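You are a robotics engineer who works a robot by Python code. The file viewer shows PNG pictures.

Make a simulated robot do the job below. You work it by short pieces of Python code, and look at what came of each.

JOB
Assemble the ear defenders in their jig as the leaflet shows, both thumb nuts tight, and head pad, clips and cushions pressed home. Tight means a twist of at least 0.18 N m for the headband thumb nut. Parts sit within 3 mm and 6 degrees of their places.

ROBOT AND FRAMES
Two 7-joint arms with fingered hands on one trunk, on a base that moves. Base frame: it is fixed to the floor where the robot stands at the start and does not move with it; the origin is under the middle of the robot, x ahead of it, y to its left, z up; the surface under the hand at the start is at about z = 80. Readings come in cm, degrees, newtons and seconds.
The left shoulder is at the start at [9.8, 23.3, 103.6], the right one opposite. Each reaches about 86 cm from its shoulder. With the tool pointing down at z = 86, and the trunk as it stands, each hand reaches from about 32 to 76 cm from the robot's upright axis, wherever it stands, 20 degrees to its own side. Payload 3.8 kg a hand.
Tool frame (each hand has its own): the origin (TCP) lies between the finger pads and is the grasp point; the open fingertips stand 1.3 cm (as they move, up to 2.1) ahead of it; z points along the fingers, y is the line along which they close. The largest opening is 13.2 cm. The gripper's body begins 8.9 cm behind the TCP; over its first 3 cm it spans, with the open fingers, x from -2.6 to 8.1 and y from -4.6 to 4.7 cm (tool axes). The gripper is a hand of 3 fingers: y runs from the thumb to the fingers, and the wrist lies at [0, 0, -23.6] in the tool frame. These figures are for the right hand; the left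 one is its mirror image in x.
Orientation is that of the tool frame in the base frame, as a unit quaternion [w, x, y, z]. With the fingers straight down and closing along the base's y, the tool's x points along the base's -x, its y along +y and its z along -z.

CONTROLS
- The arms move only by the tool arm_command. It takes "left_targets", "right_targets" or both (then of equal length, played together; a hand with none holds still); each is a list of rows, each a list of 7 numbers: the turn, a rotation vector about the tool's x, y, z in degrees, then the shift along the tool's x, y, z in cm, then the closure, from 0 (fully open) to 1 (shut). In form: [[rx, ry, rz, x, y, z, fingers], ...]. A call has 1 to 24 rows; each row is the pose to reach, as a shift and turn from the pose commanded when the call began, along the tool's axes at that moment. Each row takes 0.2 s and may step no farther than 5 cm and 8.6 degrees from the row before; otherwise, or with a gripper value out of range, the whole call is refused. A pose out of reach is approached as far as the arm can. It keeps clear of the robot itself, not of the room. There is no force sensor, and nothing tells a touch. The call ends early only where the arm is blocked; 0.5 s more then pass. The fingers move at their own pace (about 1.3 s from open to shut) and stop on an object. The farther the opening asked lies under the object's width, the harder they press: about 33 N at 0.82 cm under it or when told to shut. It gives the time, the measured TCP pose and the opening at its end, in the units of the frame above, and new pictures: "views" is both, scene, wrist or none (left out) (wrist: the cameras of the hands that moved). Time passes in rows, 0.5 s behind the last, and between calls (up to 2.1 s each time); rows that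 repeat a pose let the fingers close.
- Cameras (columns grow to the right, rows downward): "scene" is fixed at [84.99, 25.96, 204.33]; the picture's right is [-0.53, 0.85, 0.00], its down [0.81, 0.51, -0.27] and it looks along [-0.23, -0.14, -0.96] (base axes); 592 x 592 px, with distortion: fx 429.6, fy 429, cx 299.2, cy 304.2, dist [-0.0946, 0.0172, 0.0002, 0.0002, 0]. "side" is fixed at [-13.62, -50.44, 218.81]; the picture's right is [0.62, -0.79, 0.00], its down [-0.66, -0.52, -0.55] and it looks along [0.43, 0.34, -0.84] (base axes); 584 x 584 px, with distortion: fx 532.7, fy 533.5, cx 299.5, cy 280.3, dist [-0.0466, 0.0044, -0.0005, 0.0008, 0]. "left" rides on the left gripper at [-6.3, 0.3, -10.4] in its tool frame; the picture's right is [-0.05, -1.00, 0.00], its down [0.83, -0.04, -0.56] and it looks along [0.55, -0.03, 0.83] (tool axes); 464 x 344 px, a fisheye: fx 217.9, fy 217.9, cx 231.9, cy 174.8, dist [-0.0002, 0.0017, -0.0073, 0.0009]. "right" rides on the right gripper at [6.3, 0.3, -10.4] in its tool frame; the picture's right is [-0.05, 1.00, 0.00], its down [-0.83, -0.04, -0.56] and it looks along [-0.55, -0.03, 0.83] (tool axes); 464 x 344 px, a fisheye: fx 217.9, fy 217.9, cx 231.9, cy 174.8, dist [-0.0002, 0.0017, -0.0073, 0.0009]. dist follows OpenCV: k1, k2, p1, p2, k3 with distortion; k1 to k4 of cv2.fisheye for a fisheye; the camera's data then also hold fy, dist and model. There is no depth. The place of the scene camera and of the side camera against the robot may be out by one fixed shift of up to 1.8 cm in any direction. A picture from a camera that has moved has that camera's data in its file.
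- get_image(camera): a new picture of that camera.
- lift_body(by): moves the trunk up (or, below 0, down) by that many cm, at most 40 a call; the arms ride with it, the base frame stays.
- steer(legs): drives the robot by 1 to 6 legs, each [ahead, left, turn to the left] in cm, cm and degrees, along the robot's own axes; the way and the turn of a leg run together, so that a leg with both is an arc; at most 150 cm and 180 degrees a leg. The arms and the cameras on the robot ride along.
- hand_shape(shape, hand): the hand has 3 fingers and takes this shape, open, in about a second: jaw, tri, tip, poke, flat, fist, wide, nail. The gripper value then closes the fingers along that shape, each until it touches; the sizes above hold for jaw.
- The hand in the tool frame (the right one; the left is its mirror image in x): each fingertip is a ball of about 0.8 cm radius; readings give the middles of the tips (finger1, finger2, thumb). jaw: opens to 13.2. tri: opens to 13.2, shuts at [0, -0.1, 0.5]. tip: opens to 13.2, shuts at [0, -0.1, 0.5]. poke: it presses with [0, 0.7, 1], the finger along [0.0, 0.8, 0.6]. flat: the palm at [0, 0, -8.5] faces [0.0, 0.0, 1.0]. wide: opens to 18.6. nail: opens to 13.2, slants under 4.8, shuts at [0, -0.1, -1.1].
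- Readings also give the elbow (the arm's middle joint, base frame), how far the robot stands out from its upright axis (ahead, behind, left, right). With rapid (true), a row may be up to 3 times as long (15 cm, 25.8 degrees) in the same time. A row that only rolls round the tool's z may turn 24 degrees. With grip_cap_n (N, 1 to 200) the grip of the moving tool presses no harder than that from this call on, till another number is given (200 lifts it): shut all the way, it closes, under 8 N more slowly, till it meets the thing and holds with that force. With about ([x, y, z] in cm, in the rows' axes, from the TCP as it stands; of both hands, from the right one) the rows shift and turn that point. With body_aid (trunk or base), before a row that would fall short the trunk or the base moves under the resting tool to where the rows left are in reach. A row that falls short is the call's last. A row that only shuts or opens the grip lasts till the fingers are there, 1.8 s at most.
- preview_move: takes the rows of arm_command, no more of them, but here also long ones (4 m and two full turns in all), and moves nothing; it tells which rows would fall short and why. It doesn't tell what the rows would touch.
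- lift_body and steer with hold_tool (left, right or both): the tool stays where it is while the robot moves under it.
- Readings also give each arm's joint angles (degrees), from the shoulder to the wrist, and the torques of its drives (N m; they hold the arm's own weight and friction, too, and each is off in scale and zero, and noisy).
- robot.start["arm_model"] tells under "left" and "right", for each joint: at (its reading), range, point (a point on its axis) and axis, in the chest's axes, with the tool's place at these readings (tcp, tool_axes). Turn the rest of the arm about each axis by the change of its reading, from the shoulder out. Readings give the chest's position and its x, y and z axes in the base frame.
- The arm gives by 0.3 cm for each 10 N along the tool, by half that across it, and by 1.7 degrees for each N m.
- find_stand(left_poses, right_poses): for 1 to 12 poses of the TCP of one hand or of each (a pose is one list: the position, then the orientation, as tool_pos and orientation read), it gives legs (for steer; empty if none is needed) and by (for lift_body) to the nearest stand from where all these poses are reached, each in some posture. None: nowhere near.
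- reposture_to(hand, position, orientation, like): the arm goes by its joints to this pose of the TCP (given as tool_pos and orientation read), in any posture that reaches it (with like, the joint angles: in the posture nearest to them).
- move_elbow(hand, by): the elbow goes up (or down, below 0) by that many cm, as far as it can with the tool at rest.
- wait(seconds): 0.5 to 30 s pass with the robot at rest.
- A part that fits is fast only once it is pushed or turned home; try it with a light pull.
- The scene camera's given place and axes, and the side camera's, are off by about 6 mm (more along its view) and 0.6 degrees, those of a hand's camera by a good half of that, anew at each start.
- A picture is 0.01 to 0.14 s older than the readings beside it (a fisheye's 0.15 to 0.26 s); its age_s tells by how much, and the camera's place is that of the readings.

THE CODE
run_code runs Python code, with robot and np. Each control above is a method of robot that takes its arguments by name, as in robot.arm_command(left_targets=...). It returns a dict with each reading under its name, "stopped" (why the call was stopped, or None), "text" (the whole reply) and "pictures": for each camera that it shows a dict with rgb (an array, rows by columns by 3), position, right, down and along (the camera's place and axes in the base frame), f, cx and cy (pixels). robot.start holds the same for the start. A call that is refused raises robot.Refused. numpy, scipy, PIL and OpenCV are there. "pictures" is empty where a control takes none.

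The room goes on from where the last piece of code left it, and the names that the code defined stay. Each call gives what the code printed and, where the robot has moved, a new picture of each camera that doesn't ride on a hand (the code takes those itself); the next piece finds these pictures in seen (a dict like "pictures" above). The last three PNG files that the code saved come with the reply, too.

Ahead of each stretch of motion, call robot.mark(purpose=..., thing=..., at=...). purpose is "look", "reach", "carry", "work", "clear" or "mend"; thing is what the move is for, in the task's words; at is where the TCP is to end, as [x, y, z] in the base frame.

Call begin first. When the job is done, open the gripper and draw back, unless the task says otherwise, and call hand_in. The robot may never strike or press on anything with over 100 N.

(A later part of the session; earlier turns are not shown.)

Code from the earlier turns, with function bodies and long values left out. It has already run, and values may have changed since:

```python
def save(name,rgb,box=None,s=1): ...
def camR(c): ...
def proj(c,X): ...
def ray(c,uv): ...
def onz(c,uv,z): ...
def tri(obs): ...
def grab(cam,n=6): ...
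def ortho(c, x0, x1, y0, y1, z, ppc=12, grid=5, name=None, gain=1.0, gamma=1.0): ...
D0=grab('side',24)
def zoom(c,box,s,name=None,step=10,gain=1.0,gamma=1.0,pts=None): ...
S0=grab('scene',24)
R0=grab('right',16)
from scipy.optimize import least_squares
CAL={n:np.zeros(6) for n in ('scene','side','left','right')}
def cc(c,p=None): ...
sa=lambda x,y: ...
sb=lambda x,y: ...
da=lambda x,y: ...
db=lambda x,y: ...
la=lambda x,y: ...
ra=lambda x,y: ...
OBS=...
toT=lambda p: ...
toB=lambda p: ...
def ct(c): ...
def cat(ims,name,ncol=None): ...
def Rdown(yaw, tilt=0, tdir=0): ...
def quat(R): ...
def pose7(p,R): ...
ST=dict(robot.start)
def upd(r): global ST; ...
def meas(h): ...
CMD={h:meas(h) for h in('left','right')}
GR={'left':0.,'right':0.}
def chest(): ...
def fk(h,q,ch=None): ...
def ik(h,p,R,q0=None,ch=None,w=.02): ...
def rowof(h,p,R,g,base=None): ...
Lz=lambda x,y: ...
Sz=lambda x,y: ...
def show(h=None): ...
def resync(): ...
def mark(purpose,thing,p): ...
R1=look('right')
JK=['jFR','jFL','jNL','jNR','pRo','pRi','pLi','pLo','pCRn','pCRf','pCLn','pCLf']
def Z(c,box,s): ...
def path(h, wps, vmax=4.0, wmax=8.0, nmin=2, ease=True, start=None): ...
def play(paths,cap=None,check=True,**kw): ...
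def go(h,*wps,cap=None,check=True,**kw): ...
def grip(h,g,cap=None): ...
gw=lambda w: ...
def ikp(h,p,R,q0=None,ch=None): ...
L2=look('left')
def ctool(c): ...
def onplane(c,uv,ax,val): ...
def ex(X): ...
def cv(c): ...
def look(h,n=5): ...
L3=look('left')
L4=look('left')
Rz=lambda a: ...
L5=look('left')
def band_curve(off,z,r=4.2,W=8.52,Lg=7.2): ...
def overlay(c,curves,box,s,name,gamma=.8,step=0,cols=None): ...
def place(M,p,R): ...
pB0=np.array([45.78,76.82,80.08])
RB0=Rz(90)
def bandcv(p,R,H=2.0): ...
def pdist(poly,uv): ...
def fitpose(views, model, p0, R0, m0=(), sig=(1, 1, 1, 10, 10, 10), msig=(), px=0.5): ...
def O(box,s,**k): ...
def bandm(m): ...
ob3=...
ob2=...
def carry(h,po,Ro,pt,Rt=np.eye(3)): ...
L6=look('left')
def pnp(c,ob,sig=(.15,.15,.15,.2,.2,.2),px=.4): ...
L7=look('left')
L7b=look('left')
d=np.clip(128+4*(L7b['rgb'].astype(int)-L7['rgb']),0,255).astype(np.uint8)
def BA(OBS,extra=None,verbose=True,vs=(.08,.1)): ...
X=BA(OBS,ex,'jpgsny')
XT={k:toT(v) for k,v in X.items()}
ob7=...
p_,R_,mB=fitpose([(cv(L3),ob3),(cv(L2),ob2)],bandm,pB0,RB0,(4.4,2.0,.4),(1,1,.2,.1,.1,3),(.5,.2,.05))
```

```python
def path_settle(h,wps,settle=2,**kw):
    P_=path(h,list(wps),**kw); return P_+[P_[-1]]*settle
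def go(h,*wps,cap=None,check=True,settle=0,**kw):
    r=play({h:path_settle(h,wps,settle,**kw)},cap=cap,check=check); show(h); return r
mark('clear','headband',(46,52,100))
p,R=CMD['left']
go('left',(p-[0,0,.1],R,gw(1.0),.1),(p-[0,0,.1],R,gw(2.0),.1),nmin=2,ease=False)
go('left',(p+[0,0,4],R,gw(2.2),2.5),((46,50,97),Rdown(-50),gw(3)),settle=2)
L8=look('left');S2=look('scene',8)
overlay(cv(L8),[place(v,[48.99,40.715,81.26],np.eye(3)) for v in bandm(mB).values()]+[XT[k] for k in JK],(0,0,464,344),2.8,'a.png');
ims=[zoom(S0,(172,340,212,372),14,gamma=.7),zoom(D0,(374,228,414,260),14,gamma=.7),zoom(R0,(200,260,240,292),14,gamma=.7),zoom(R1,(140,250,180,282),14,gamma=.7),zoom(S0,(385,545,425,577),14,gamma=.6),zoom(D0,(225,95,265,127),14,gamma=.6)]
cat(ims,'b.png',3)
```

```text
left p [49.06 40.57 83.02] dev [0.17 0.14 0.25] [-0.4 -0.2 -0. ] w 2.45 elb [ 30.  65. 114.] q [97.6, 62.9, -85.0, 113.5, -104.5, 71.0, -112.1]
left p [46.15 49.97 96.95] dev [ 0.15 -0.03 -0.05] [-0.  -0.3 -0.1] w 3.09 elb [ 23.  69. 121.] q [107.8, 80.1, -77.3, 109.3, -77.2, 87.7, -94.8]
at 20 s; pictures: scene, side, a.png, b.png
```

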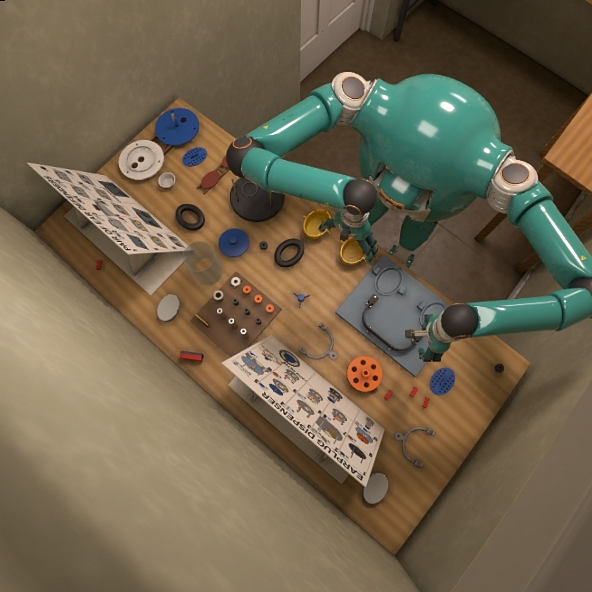

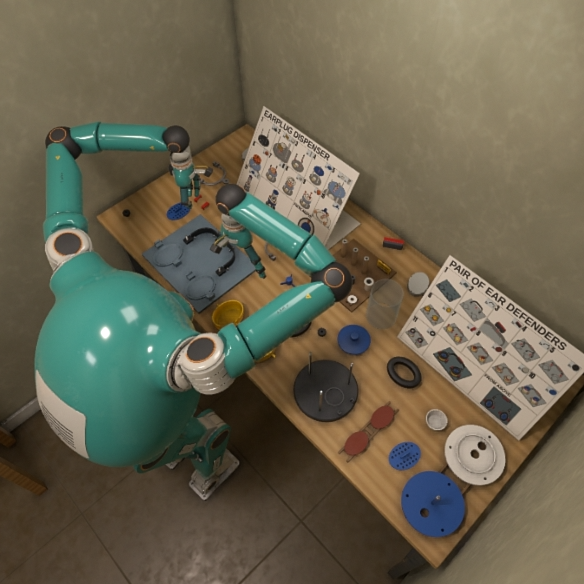

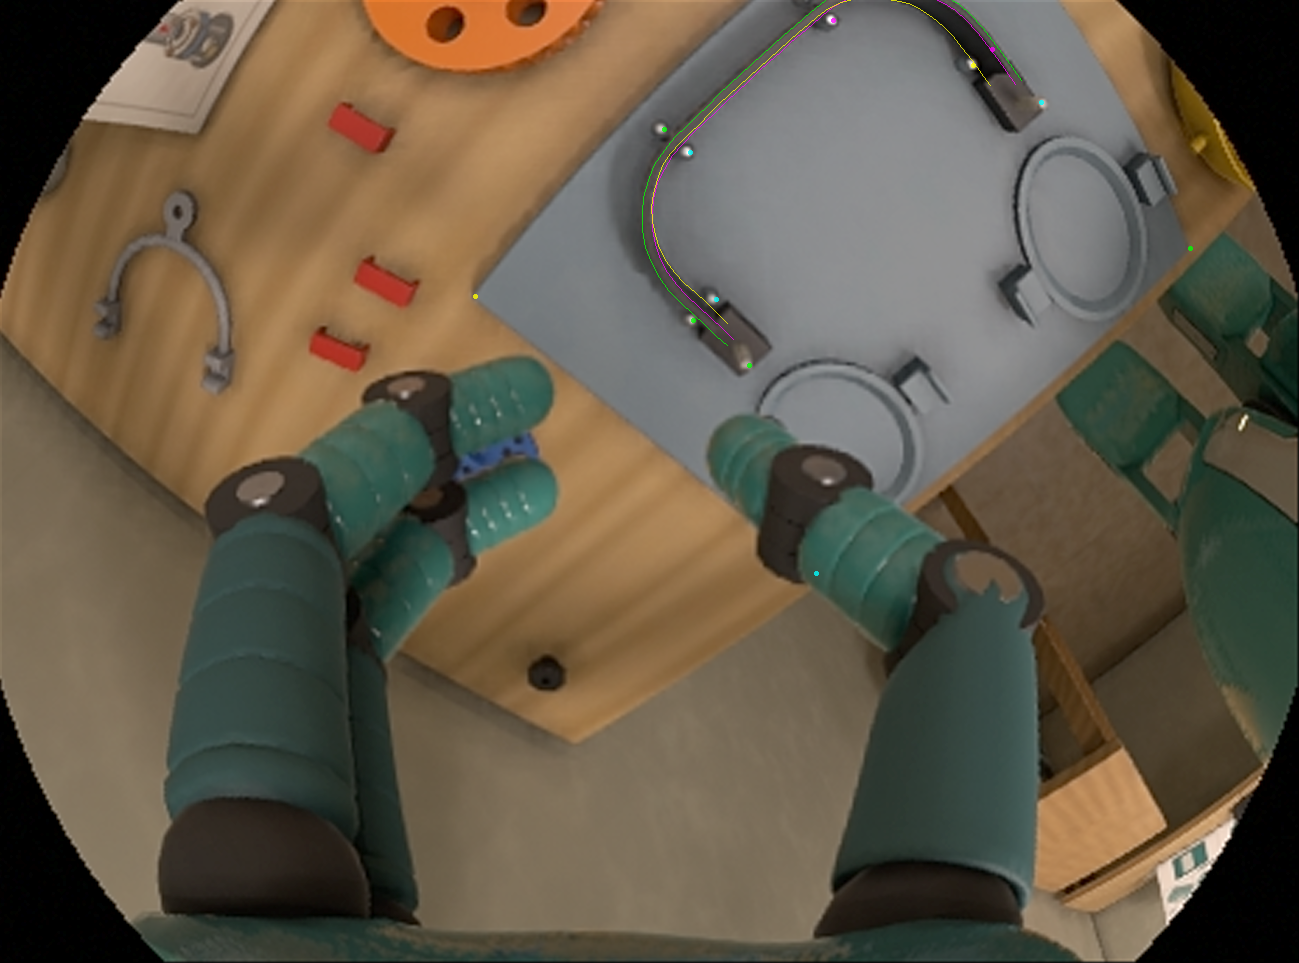

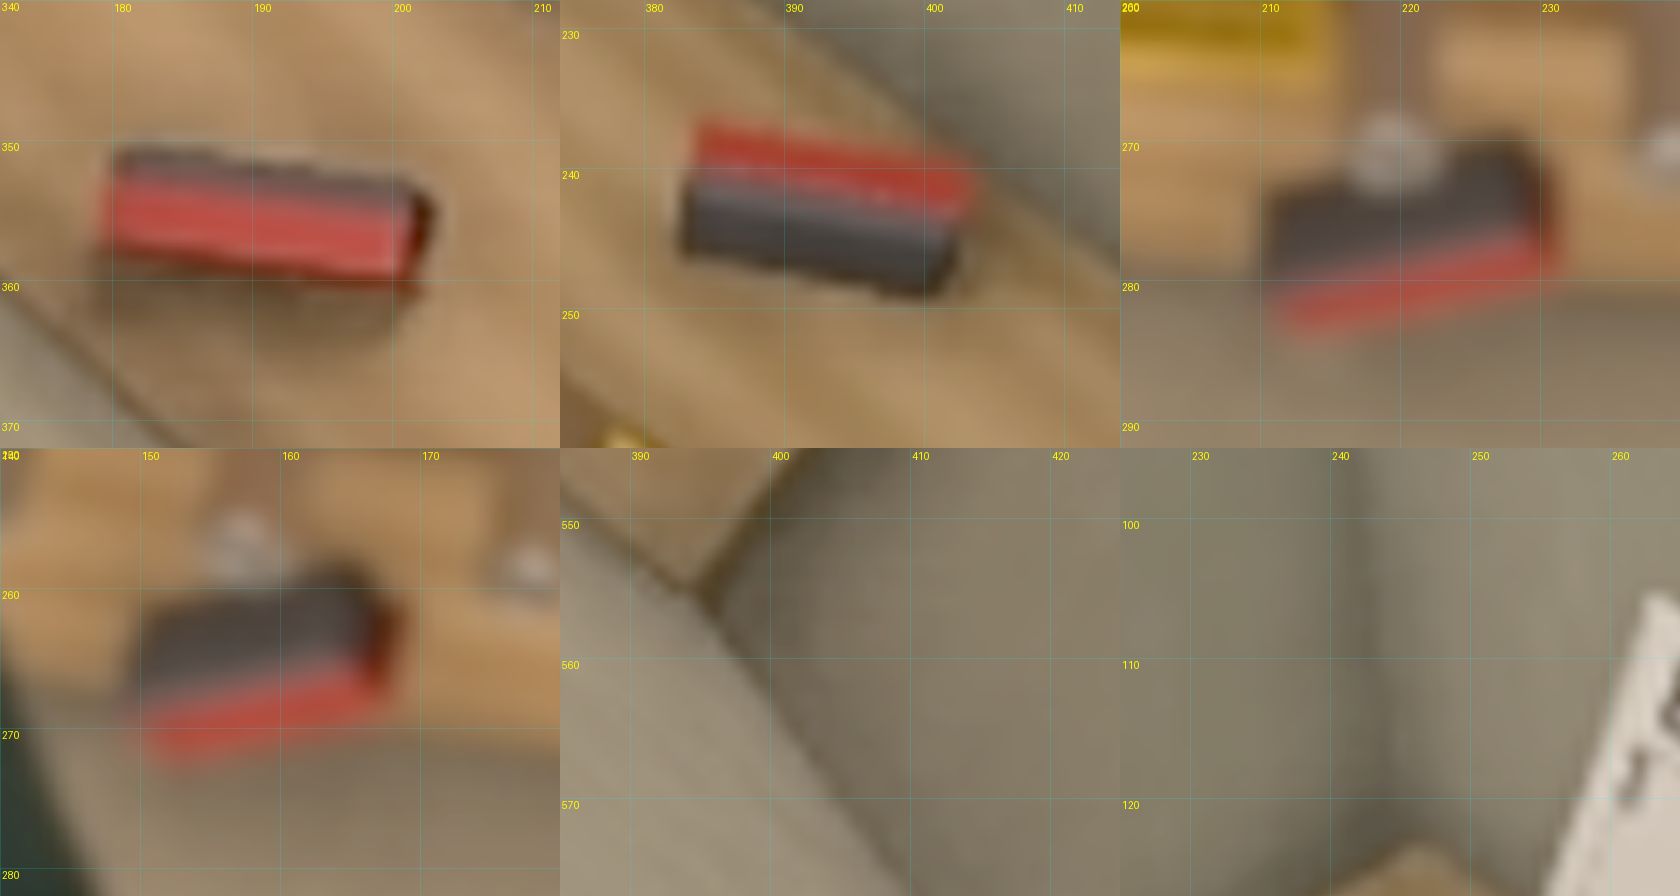

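```python
S=ct(S0);D=ct(D0)
s_=lambda x,y:(S,np.array((172+x/14,340+y/14))); d_=lambda x,y:(D,np.array((374+(x-560)/14,228+y/14)))
for a,b in [((107,178),(965,205)),((408,210),(695,155)),((398,277),(700,122)),((101,243),(980,162))]: print(tri([s_(*a),d_(*b)]))
for uv in [(113,150),(415,183)]: print([onz(S,s_(*uv)[1],z).round(2) for z in (82.3,)])
print('bottom',[onz(D,d_(*uv)[1],80.2).round(2) for uv in [(680,255),(945,298)]])
# wall corner
def vline(c,uvs):
    o=np.array(c['position']); v=ray(c,np.array(uvs)); return o[:2],(v[:,:2]/np.linalg.norm(v[:,:2],axis=1,keepdims=True)).mean(0)
o1,v1=vline(S,[(395.5,557),(411,576)]);o2,v2=vline(D,[(242.3,100),(244.3,120)])
t=np.linalg.solve(np.c_[v1,-v2],o2-o1);print('wall corner',o1+v1*t[0],'table corner',tri([(S,np.array((394.3,555.3))),(D,np.array((246.3,123.2)))]))
print('tube',tri([(S,np.array(sb(882,830)[1])),(D,np.array(db(346,290)[1]))]),tri([(S,np.array(sb(940,903)[1])),(D,np.array((383.5,308)))]))
for nm,a,b in [('rod1',sb(1243,472),da(945,1177))]: print(nm,tri([(S,np.array(a[1])),(D,np.array(b[1]))]))
```

```text
(array([ 8.96097012e+01, -7.56948151e-02,  8.31484829e+01]), [array([-0.1,  0. ]), array([-0.1,  0. ])])
(array([86.0818411 ,  5.09691913, 83.30268168]), [array([-0.3,  0. ]), array([-0.3,  0. ])])
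(array([87.20276088,  5.80519382, 82.89172705]), [array([-0.2,  0. ]), array([-0.1,  0. ])])
(array([90.76798126,  0.61796568, 83.02626509]), [array([-0.6,  0. ]), array([-0.5,  0.1])])
[array([89.15, -0.62, 82.3 ])]
[array([85.56,  4.62, 82.3 ])]
bottom [array([85.81,  4.68, 80.2 ]), array([89.31, -0.38, 80.2 ])]
wall corner [92.79832488 82.09634226] table corner (array([92.63673424, 80.78964284, 80.17680132]), [array([ 0.1, -0. ]), array([0.1, 0. ])])
tube (array([ 66.23037318, -12.23277204,  93.01232157]), [array([ 0.9, -0. ]), array([ 0.9, -0.1])]) (array([ 66.60620761, -11.38592353,  82.93059532]), [array([-2. ,  0.1]), array([-2.1,  0.2])])
rod1 (array([ 37.38882267, -11.00385943,  94.98730158]), [array([-0.1,  0. ]), array([-0.1,  0. ])])
at 20 s; pictures: none, as the robot has not moved
```

```python
def walk(u,v,head=None,**kw):
    # to table-frame stand (u,v); head in table frame
    x,y,hd=ST['robot x, y, heading']; c,C=chest(); hT=np.degrees(np.arctan2(C[1,1],C[0,1]))-90
    cur=toT([x,y,0])[:2]; d=Rz(-hT)@np.array([u-cur[0],v-cur[1],0]); dt=0 if head is None else head-hT
    legs=[[float(d[0]),float(d[1]),0.]] if np.hypot(d[0],d[1])>.5 else []
    if abs(dt)>.5: legs.append([0.,0.,float(dt)])
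    r=upd(robot.steer(legs=legs,**kw))
    held=kw.get('hold_tool'); resync(); show(); return r
RPad=Rdown(-55.7,22,172)
mark('reach','head pad',(88,2.9,82.1))
walk(12.5,18)
q=ikp('right',(66,4,98),Rdown(-40,10,172)); q=ikp('right',(85.5,3,91),RPad,q); ikp('right',(88,2.9,82.1),RPad,q)
```

```text
left p [55.24 49.9  96.98] dev [0. 0. 0.] [0. 0. 0.] w 3.1 elb [ 32.  69. 121.] q [107.8, 80.0, -77.4, 109.0, -77.2, 88.0, -95.0]
right p [ 49.5   18.64 102.55] dev [0. 0. 0.] [0. 0. 0.] w 13.2 elb [ 54. -10. 118.] q [108.7, 46.3, -55.1, 116.6, 104.4, -104.7, 7.0]
base [11.8 17.9] 0.2 chest [ 14.5  18.2 112.6] [0.9382, -0.0016, -0.3462] [-42.4, 5.8] t 21.2
ik [ 97.  68. -58. 108.  87. -97.  19.] 0.0 elbow [ 49. -22. 116.] wrist [ 62.   5. 121.]
ik [ 97.  52. -66.  67.  70. -78.  11.] 0.0 elbow [ 53. -14. 112.] wrist [ 77.   4. 113.]
ik [ 92.  43. -68.  52.  67. -68.   6.] 0.0 elbow [ 54. -11. 108.] wrist [ 79.   4. 104.]
at 21 s; pictures: scene, side
```

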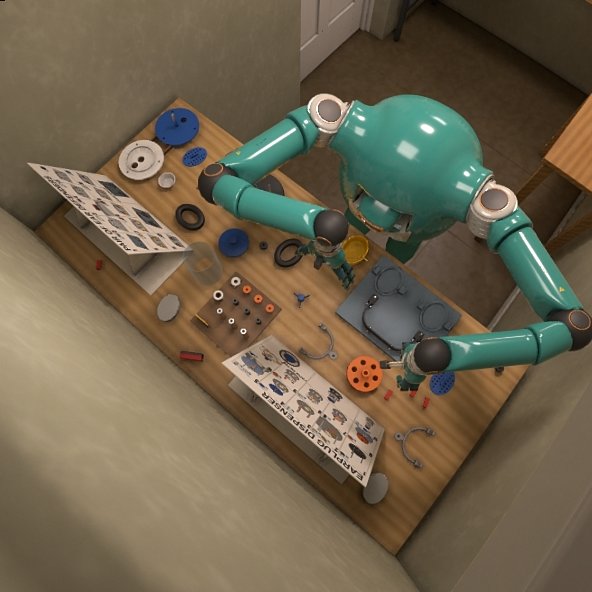

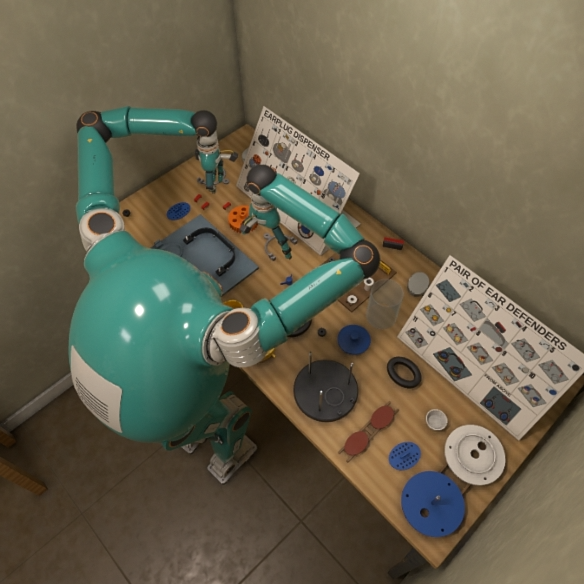

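```python
zT=RPad[:,2]
go('right',((64,4.5,99),Rdown(-35,10,172),gw(5)),((80,2.8,94),RPad,gw(3.1)),((86.3,3.0,88),RPad,gw(3.1),3),settle=2)
R3=look('right');L9=look('left')
def boxc(L,W,H,z0=0):
    a=np.array([[1,1],[1,-1],[-1,-1],[-1,1],[1,1]])*[L/2,W/2]; return [np.c_[a,np.full(5,z0+H)],np.c_[a,np.full(5,z0)]]
overlay(cv(R3),[place(v,[88.15,2.65,80.2],Rz(124.3)) for v in boxc(6.3,2.1,2.9)]+[XT[k] for k in XT],(0,0,464,344),2.8,'a.png');
overlay(cv(L9),[XT[k] for k in XT],(0,0,464,344),2.8,'b.png');
print(ST['right_fingertips'])
```

```text
right p [86.26  2.95 88.11] dev [-0.04 -0.05  0.11] [ 0.   0.4 -0.2] w 3.16 elb [ 53. -13. 111.] q [94.4, 48.9, -66.1, 62.6, 68.0, -75.0, 9.4]
[[1.18, 2.35, 0.48], [-1.19, 2.28, 0.62], [0.06, -2.41, 0.36]]
at 24 s; pictures: scene, side, a.png, b.png
```

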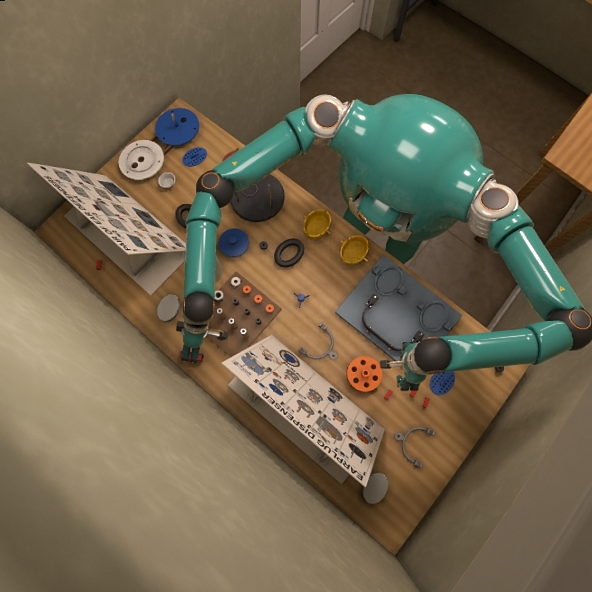

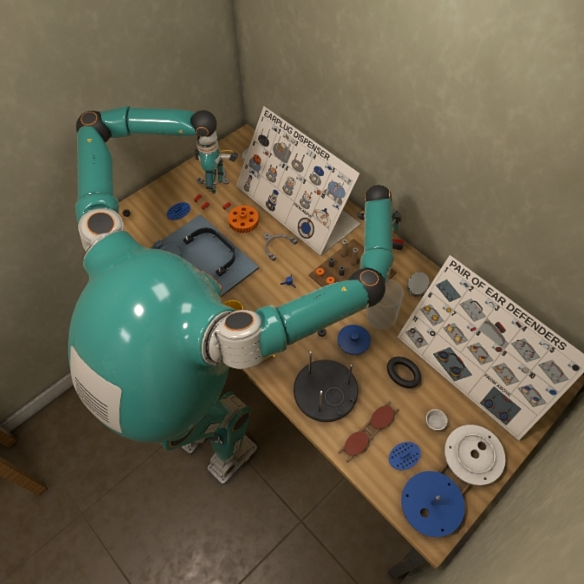

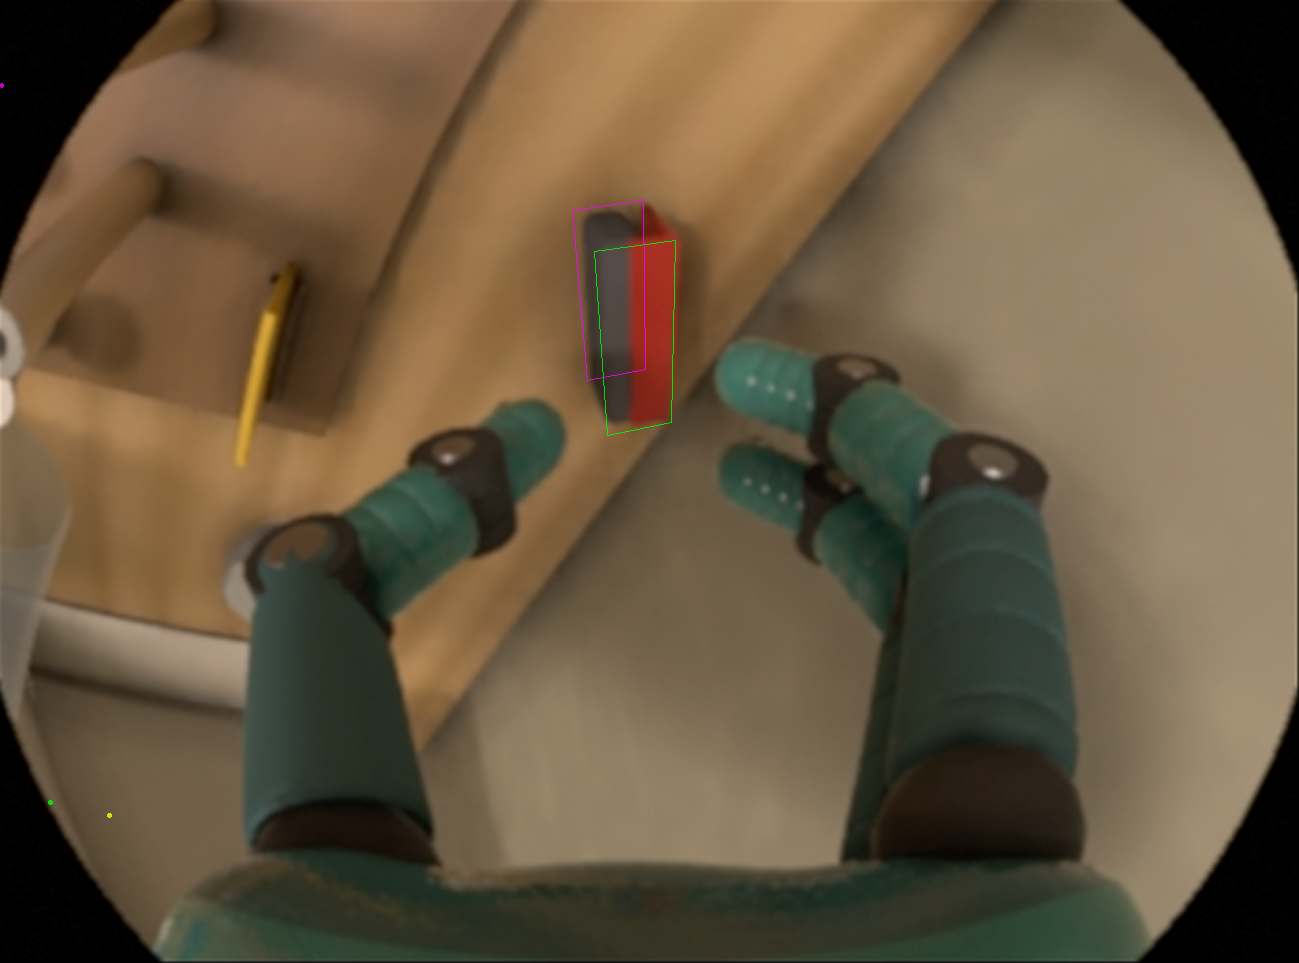

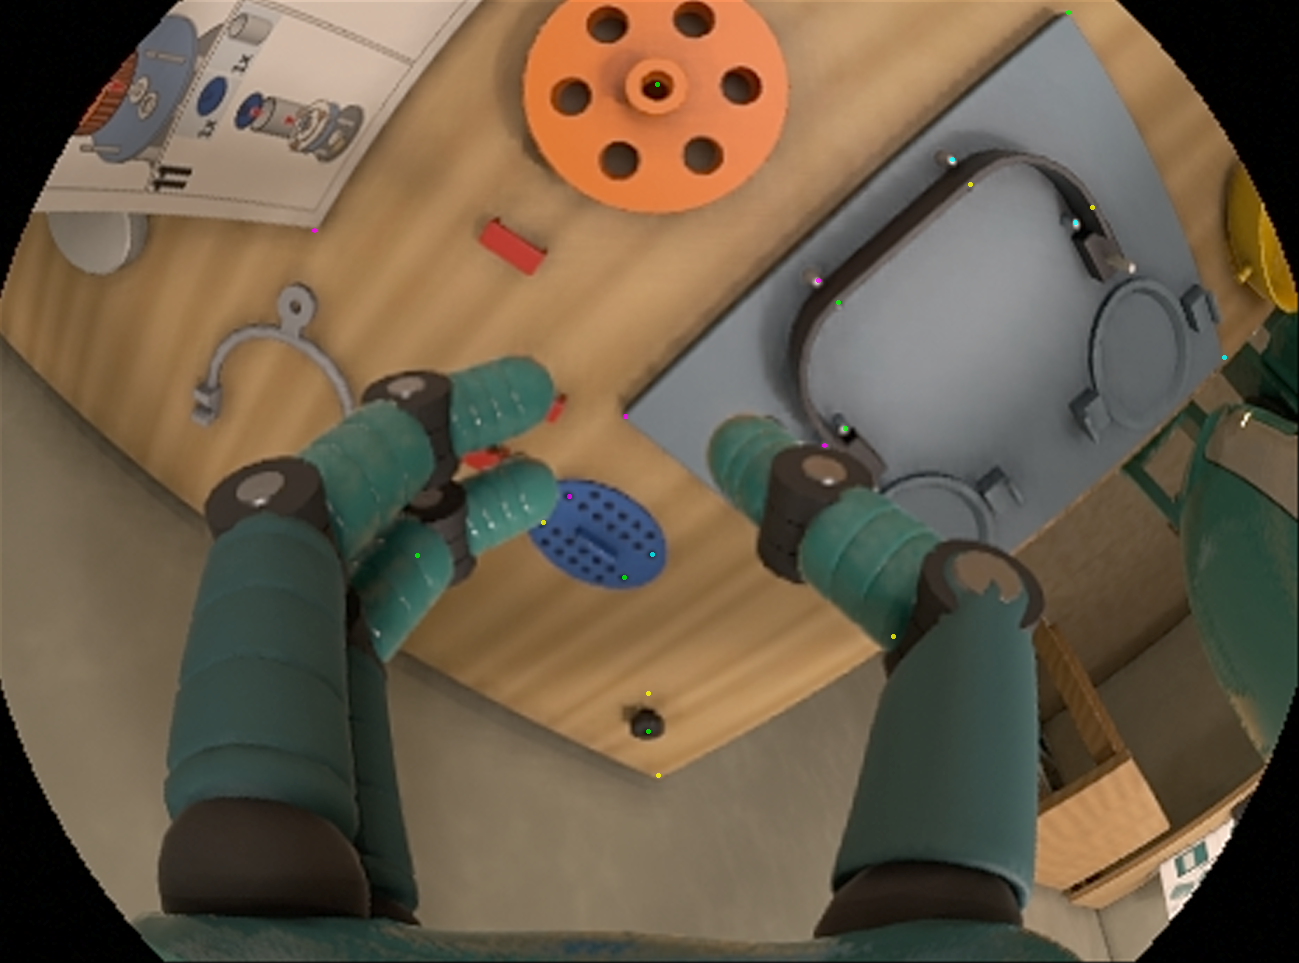

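```python
pg=np.array([88.0,2.87,81.9])-.47*zT
go('right',(pg-2.0*zT+[0.3,0,0],RPad,gw(3.1),2),(pg,RPad,gw(3.1),1.2),settle=1)
R4=look('right')
grip('right',1,cap=25)
R5=look('right')
padc=lambda p,R:[place(v,p,R) for v in boxc(6.3,2.1,2.9)]
cat([overlay(cv(c),padc([88.15,2.65,80.2],Rz(124.3)),(140,60,340,260),4,None) for c in (R4,R5)],'a.png')
```

```text
right p [87.51  2.92 82.38] dev [-0.32  0.03  0.04] [ 0.   0.4 -0.2] w 3.16 elb [ 54. -11. 108.] q [92.0, 44.1, -68.8, 53.7, 67.7, -68.0, 6.4]
right p [87.49  2.88 82.39] dev [-0.33 -0.02  0.05] [ 0.   0.4 -0.2] w 1.99 elb [ 54. -11. 108.] q [92.0, 44.2, -68.8, 53.8, 67.7, -68.1, 6.5]
  tips [[1.24, 1.52, 0.46], [-1.22, 1.53, 0.52], [-0.01, -1.65, 0.31]]
at 27 s; pictures: scene, side, a.png
```

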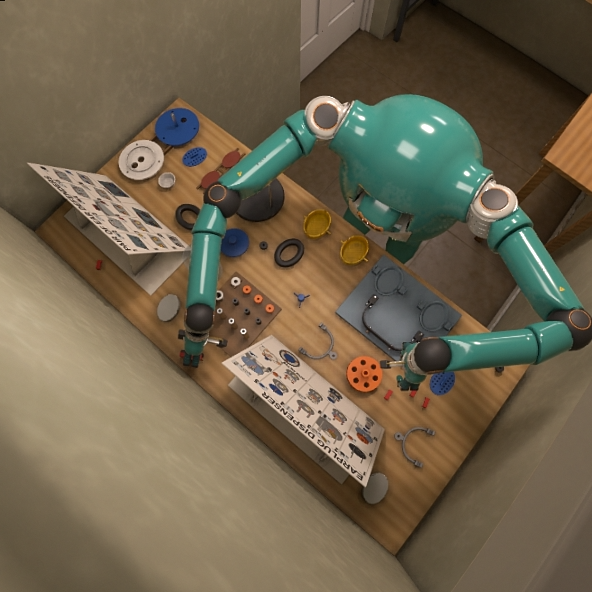

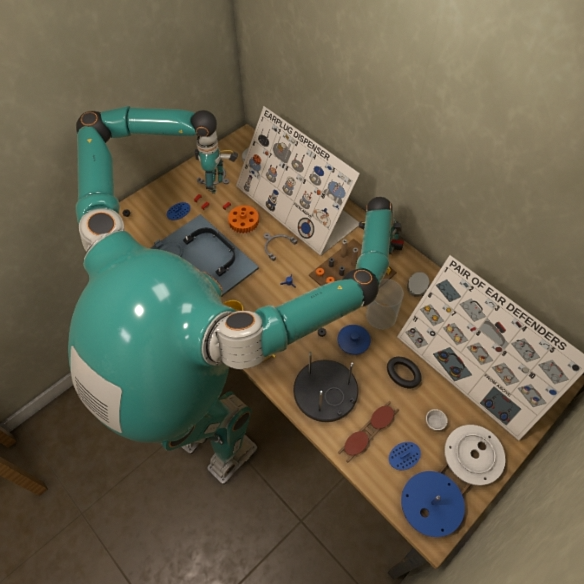

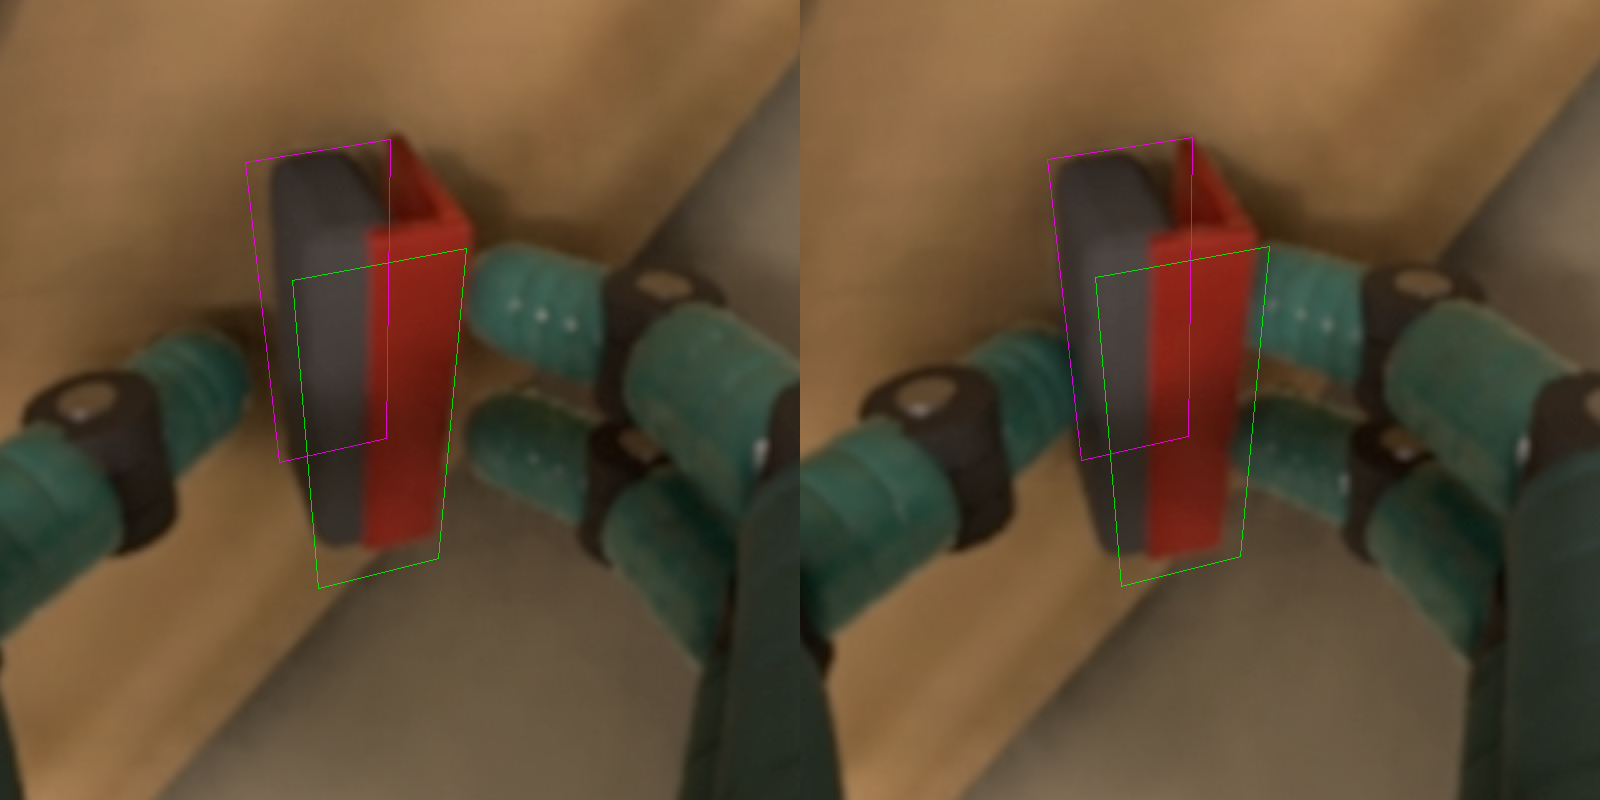

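```python
def padm(m):
    Lp,H,a,b=m; h=Lp/2
    return dict(no=[a,h,H],ni=[-b,h,H],fo=[a,-h,H],fi=[-b,-h,H],nb=[a,h,0],top=[[a,h,H],[-b,h,H],[-b,-h,H],[a,-h,H],[a,h,H],[a,h,0]])
o4=O((140,60),4,no=[(472,223)],ni=[(368,234)],fo=[(434,533)],fi=[(365,550)],nb=[(402,132)])
o3=O((0,0),2.8,no=[(677,234)],ni=[(632,239)],fo=[(672,413)],fi=[(633,423)],nb=[(650,201)])
pp,Rp,mP=fitpose([(cv(R4),o4),(cv(R3),o3)],padm,np.array([88.4,2.85,80.2]),Rz(34.3),(6.3,2.8,.65,.65),(1,1,.1,.1,.1,5),(.5,.5,.05,.2))
for uv in [(348,153),(388,137),(402,132),(272,172)]: print((onz(cv(R4),(140+uv[0]/4,60+uv[1]/4),80.2)-pp)@Rp)
print((onz(cv(R4),(140+440/4,60+217/4),80.2+mP[1]-.3)-pp)@Rp)
mark('carry','head pad',(48.8,40.9,83.2))
RPP=Rz(-34.3)@RPad
pH=np.array([48.99,40.715,81.26])+Rz(-34.3)@(pg-pp)
q=ikp('right',(62,8,96),Rz(-15)@RPad); ikp('right',pH+[0,0,3.2],RPP,q)
print(pH)
```

```text
p [88.82  2.86 79.83] rot [-0.   0.  -0.9] m [6.46 2.56 0.65 0.65] sd [0.11 0.08 0.16 0.1  0.1  0.28 0.09 0.09 0.05 0.06] rms 0.43
[-0.29972034  3.22712705  0.37122096]
[0.29119297 3.40506149 0.37129723]
[0.49941425 3.45977204 0.37132396]
[-1.40612983  3.09978598  0.37108183]
[0.23061914 3.43011825 2.63141389]
ik [ 101.   61.  -65.  121.   76. -102.   70.] 0.0 elbow [ 52. -18. 116.] wrist [ 54.  11. 118.]
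ik [ 111.   -8.  -74.   65.   71. -106.  102.] 0.0 elbow [ 46.  18. 110.] wrist [ 42.  47. 109.]
[48.19470333 41.30479549 83.7669768 ]
at 27 s; pictures: none, as the robot has not moved
```

```python
cat([zoom(L8,(20,60,100,150),9,gamma=.7),zoom(L9,(55,90,135,180),9,gamma=.7)],'a.png')
cat([ortho(cv(c),57,74,58,75,80.7,40,1,gamma=.7) for c in (L8,L9)],'b.png')
cat([zoom(L8,(340,40,430,150),8,gamma=.7),zoom(L7b,(370,190,450,300),8,gamma=.7)],'c.png')
```

```text
at 27 s; pictures: a.png, b.png, c.png
```

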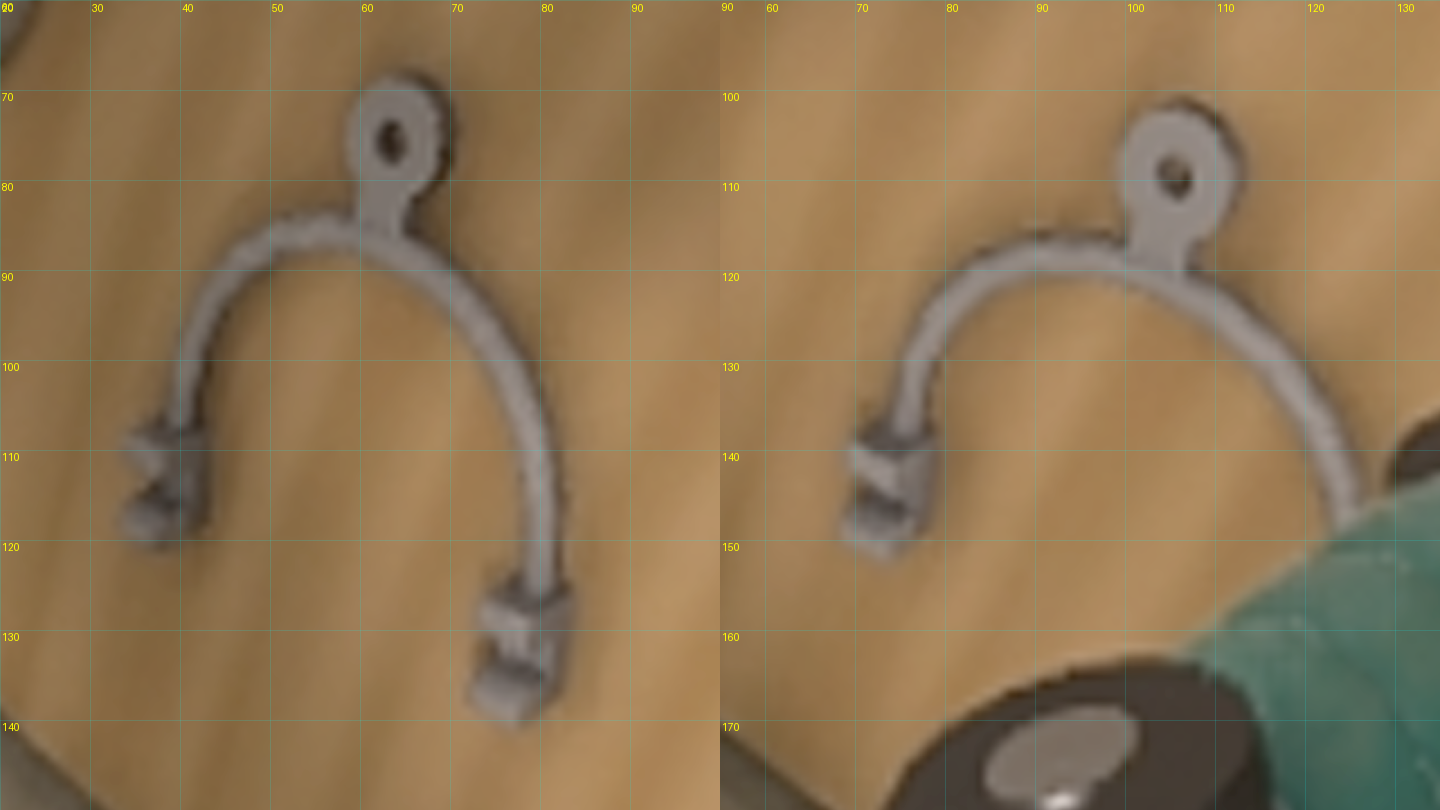

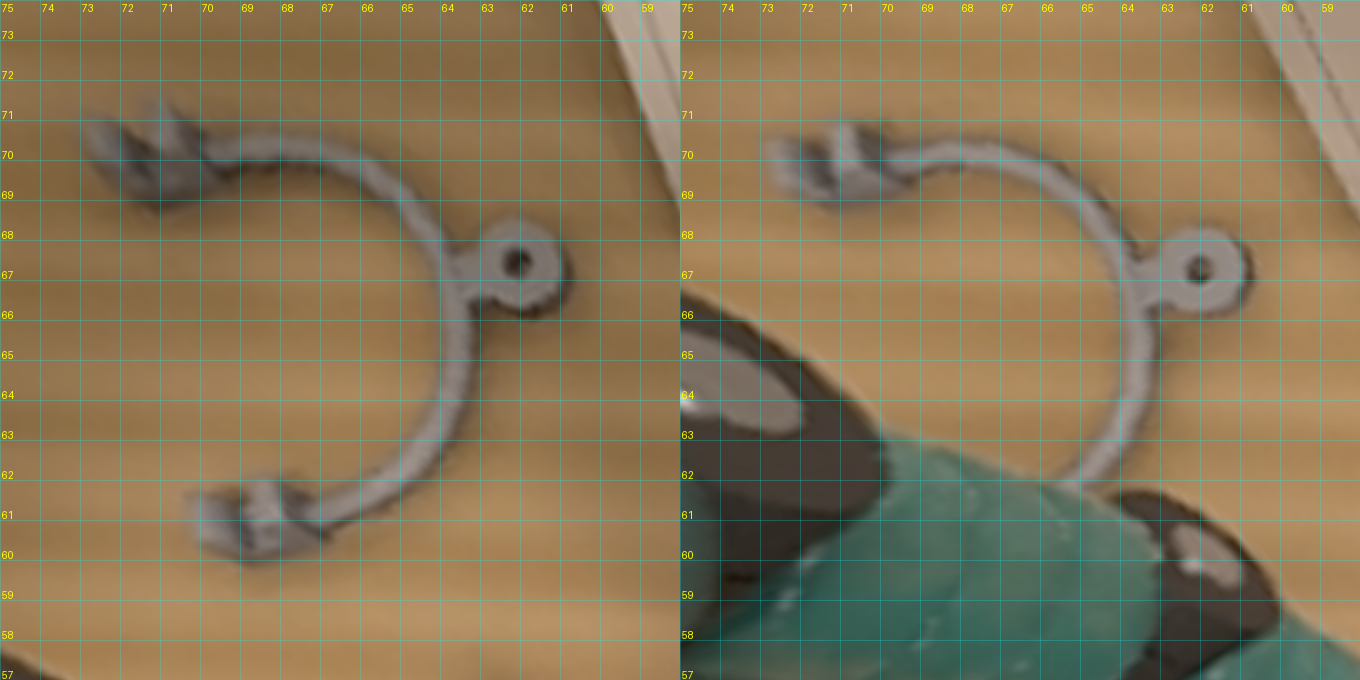

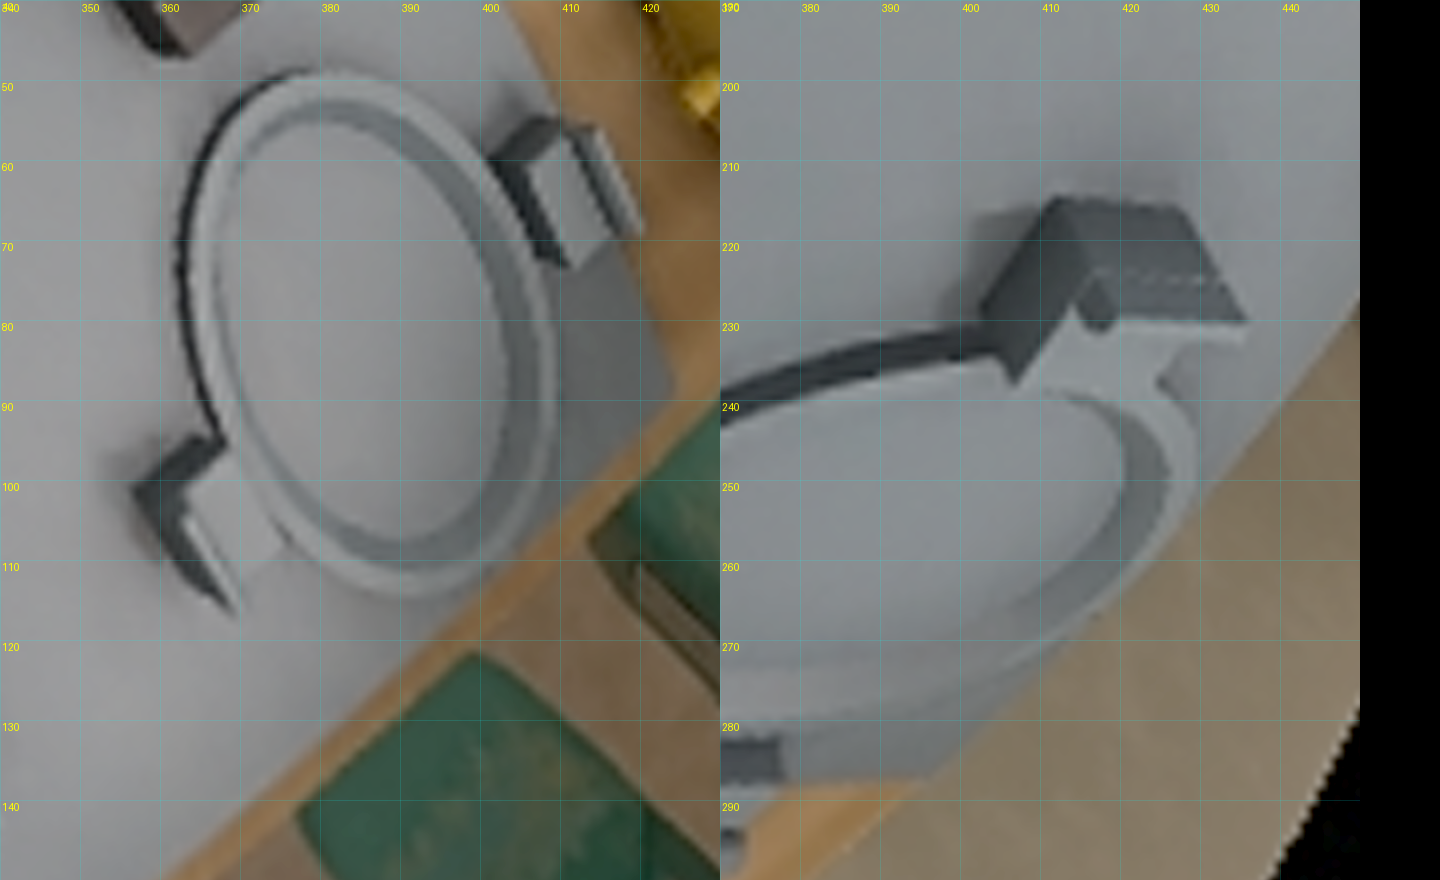

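```python
r=upd(robot.hand_shape(shape='nail',hand='left')); GR['left']=0.; print(ST['left_fingertips'],ST['left_gripper_width'])
RYL=Rdown(-47)
mark('carry','head pad',pH+[0,0,3.0])
pr=path('right',[(pg+[-.8,0,3],RPad,1,1.5),((82,3,94),RPad),((64,6,96),Rz(-12)@RPad),((51,30,92),Rz(-32)@RPad),(pH+[0,-1,4.5],RPP),(pH+[0,0,3.0],RPP,1,1.5)])
pl=path('left',[((61,62,93),RYL,gw(2.5),1.5),((62.7,65.3,87),RYL,gw(1.8),1.5)])
print(len(pr),len(pl))
play({'right':pr+[pr[-1]]*2,'left':pl}); show(); print(ST['left_fingertips'])
R6=look('right');L10=look('left')
overlay(cv(R6),[XT[k] for k in XT]+[place(padm(mP)['top'],[48.99,40.715,84.26],np.eye(3))],(0,0,464,344),2.8,'a.png');
overlay(cv(L10),[XT[k] for k in XT],(0,0,464,344),2.8,'b.png');
```

```text
[[-1.2, 7.34, 0.54], [1.19, 7.2, 0.63], [0.05, -7.2, 0.47]] 12.24
22 16
left p [62.72 65.29 86.91] dev [ 0.02 -0.01 -0.09] [-0.2 -0.   0.3] w 1.67 elb [ 34.  69. 116.] q [95.5, 75.7, -81.9, 76.1, -81.1, 78.5, -124.3]
right p [47.99 41.26 86.84] dev [-0.2  -0.04  0.07] [-0.1  0.2 -0.2] w 2.0 elb [ 46.  18. 114.] q [119.4, -6.1, -84.5, 65.9, 84.0, -97.3, 104.1]
base [11.8 17.9] 0.2 chest [ 14.6  18.  112.7] [0.9389, -0.0016, -0.3441] [-42.4, 5.8] t 32.7
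[[-1.19, 1.71, -1.12], [1.18, 1.71, -1.14], [0.05, -1.82, -1.15]]
at 33 s; pictures: scene, side, a.png, b.png
```

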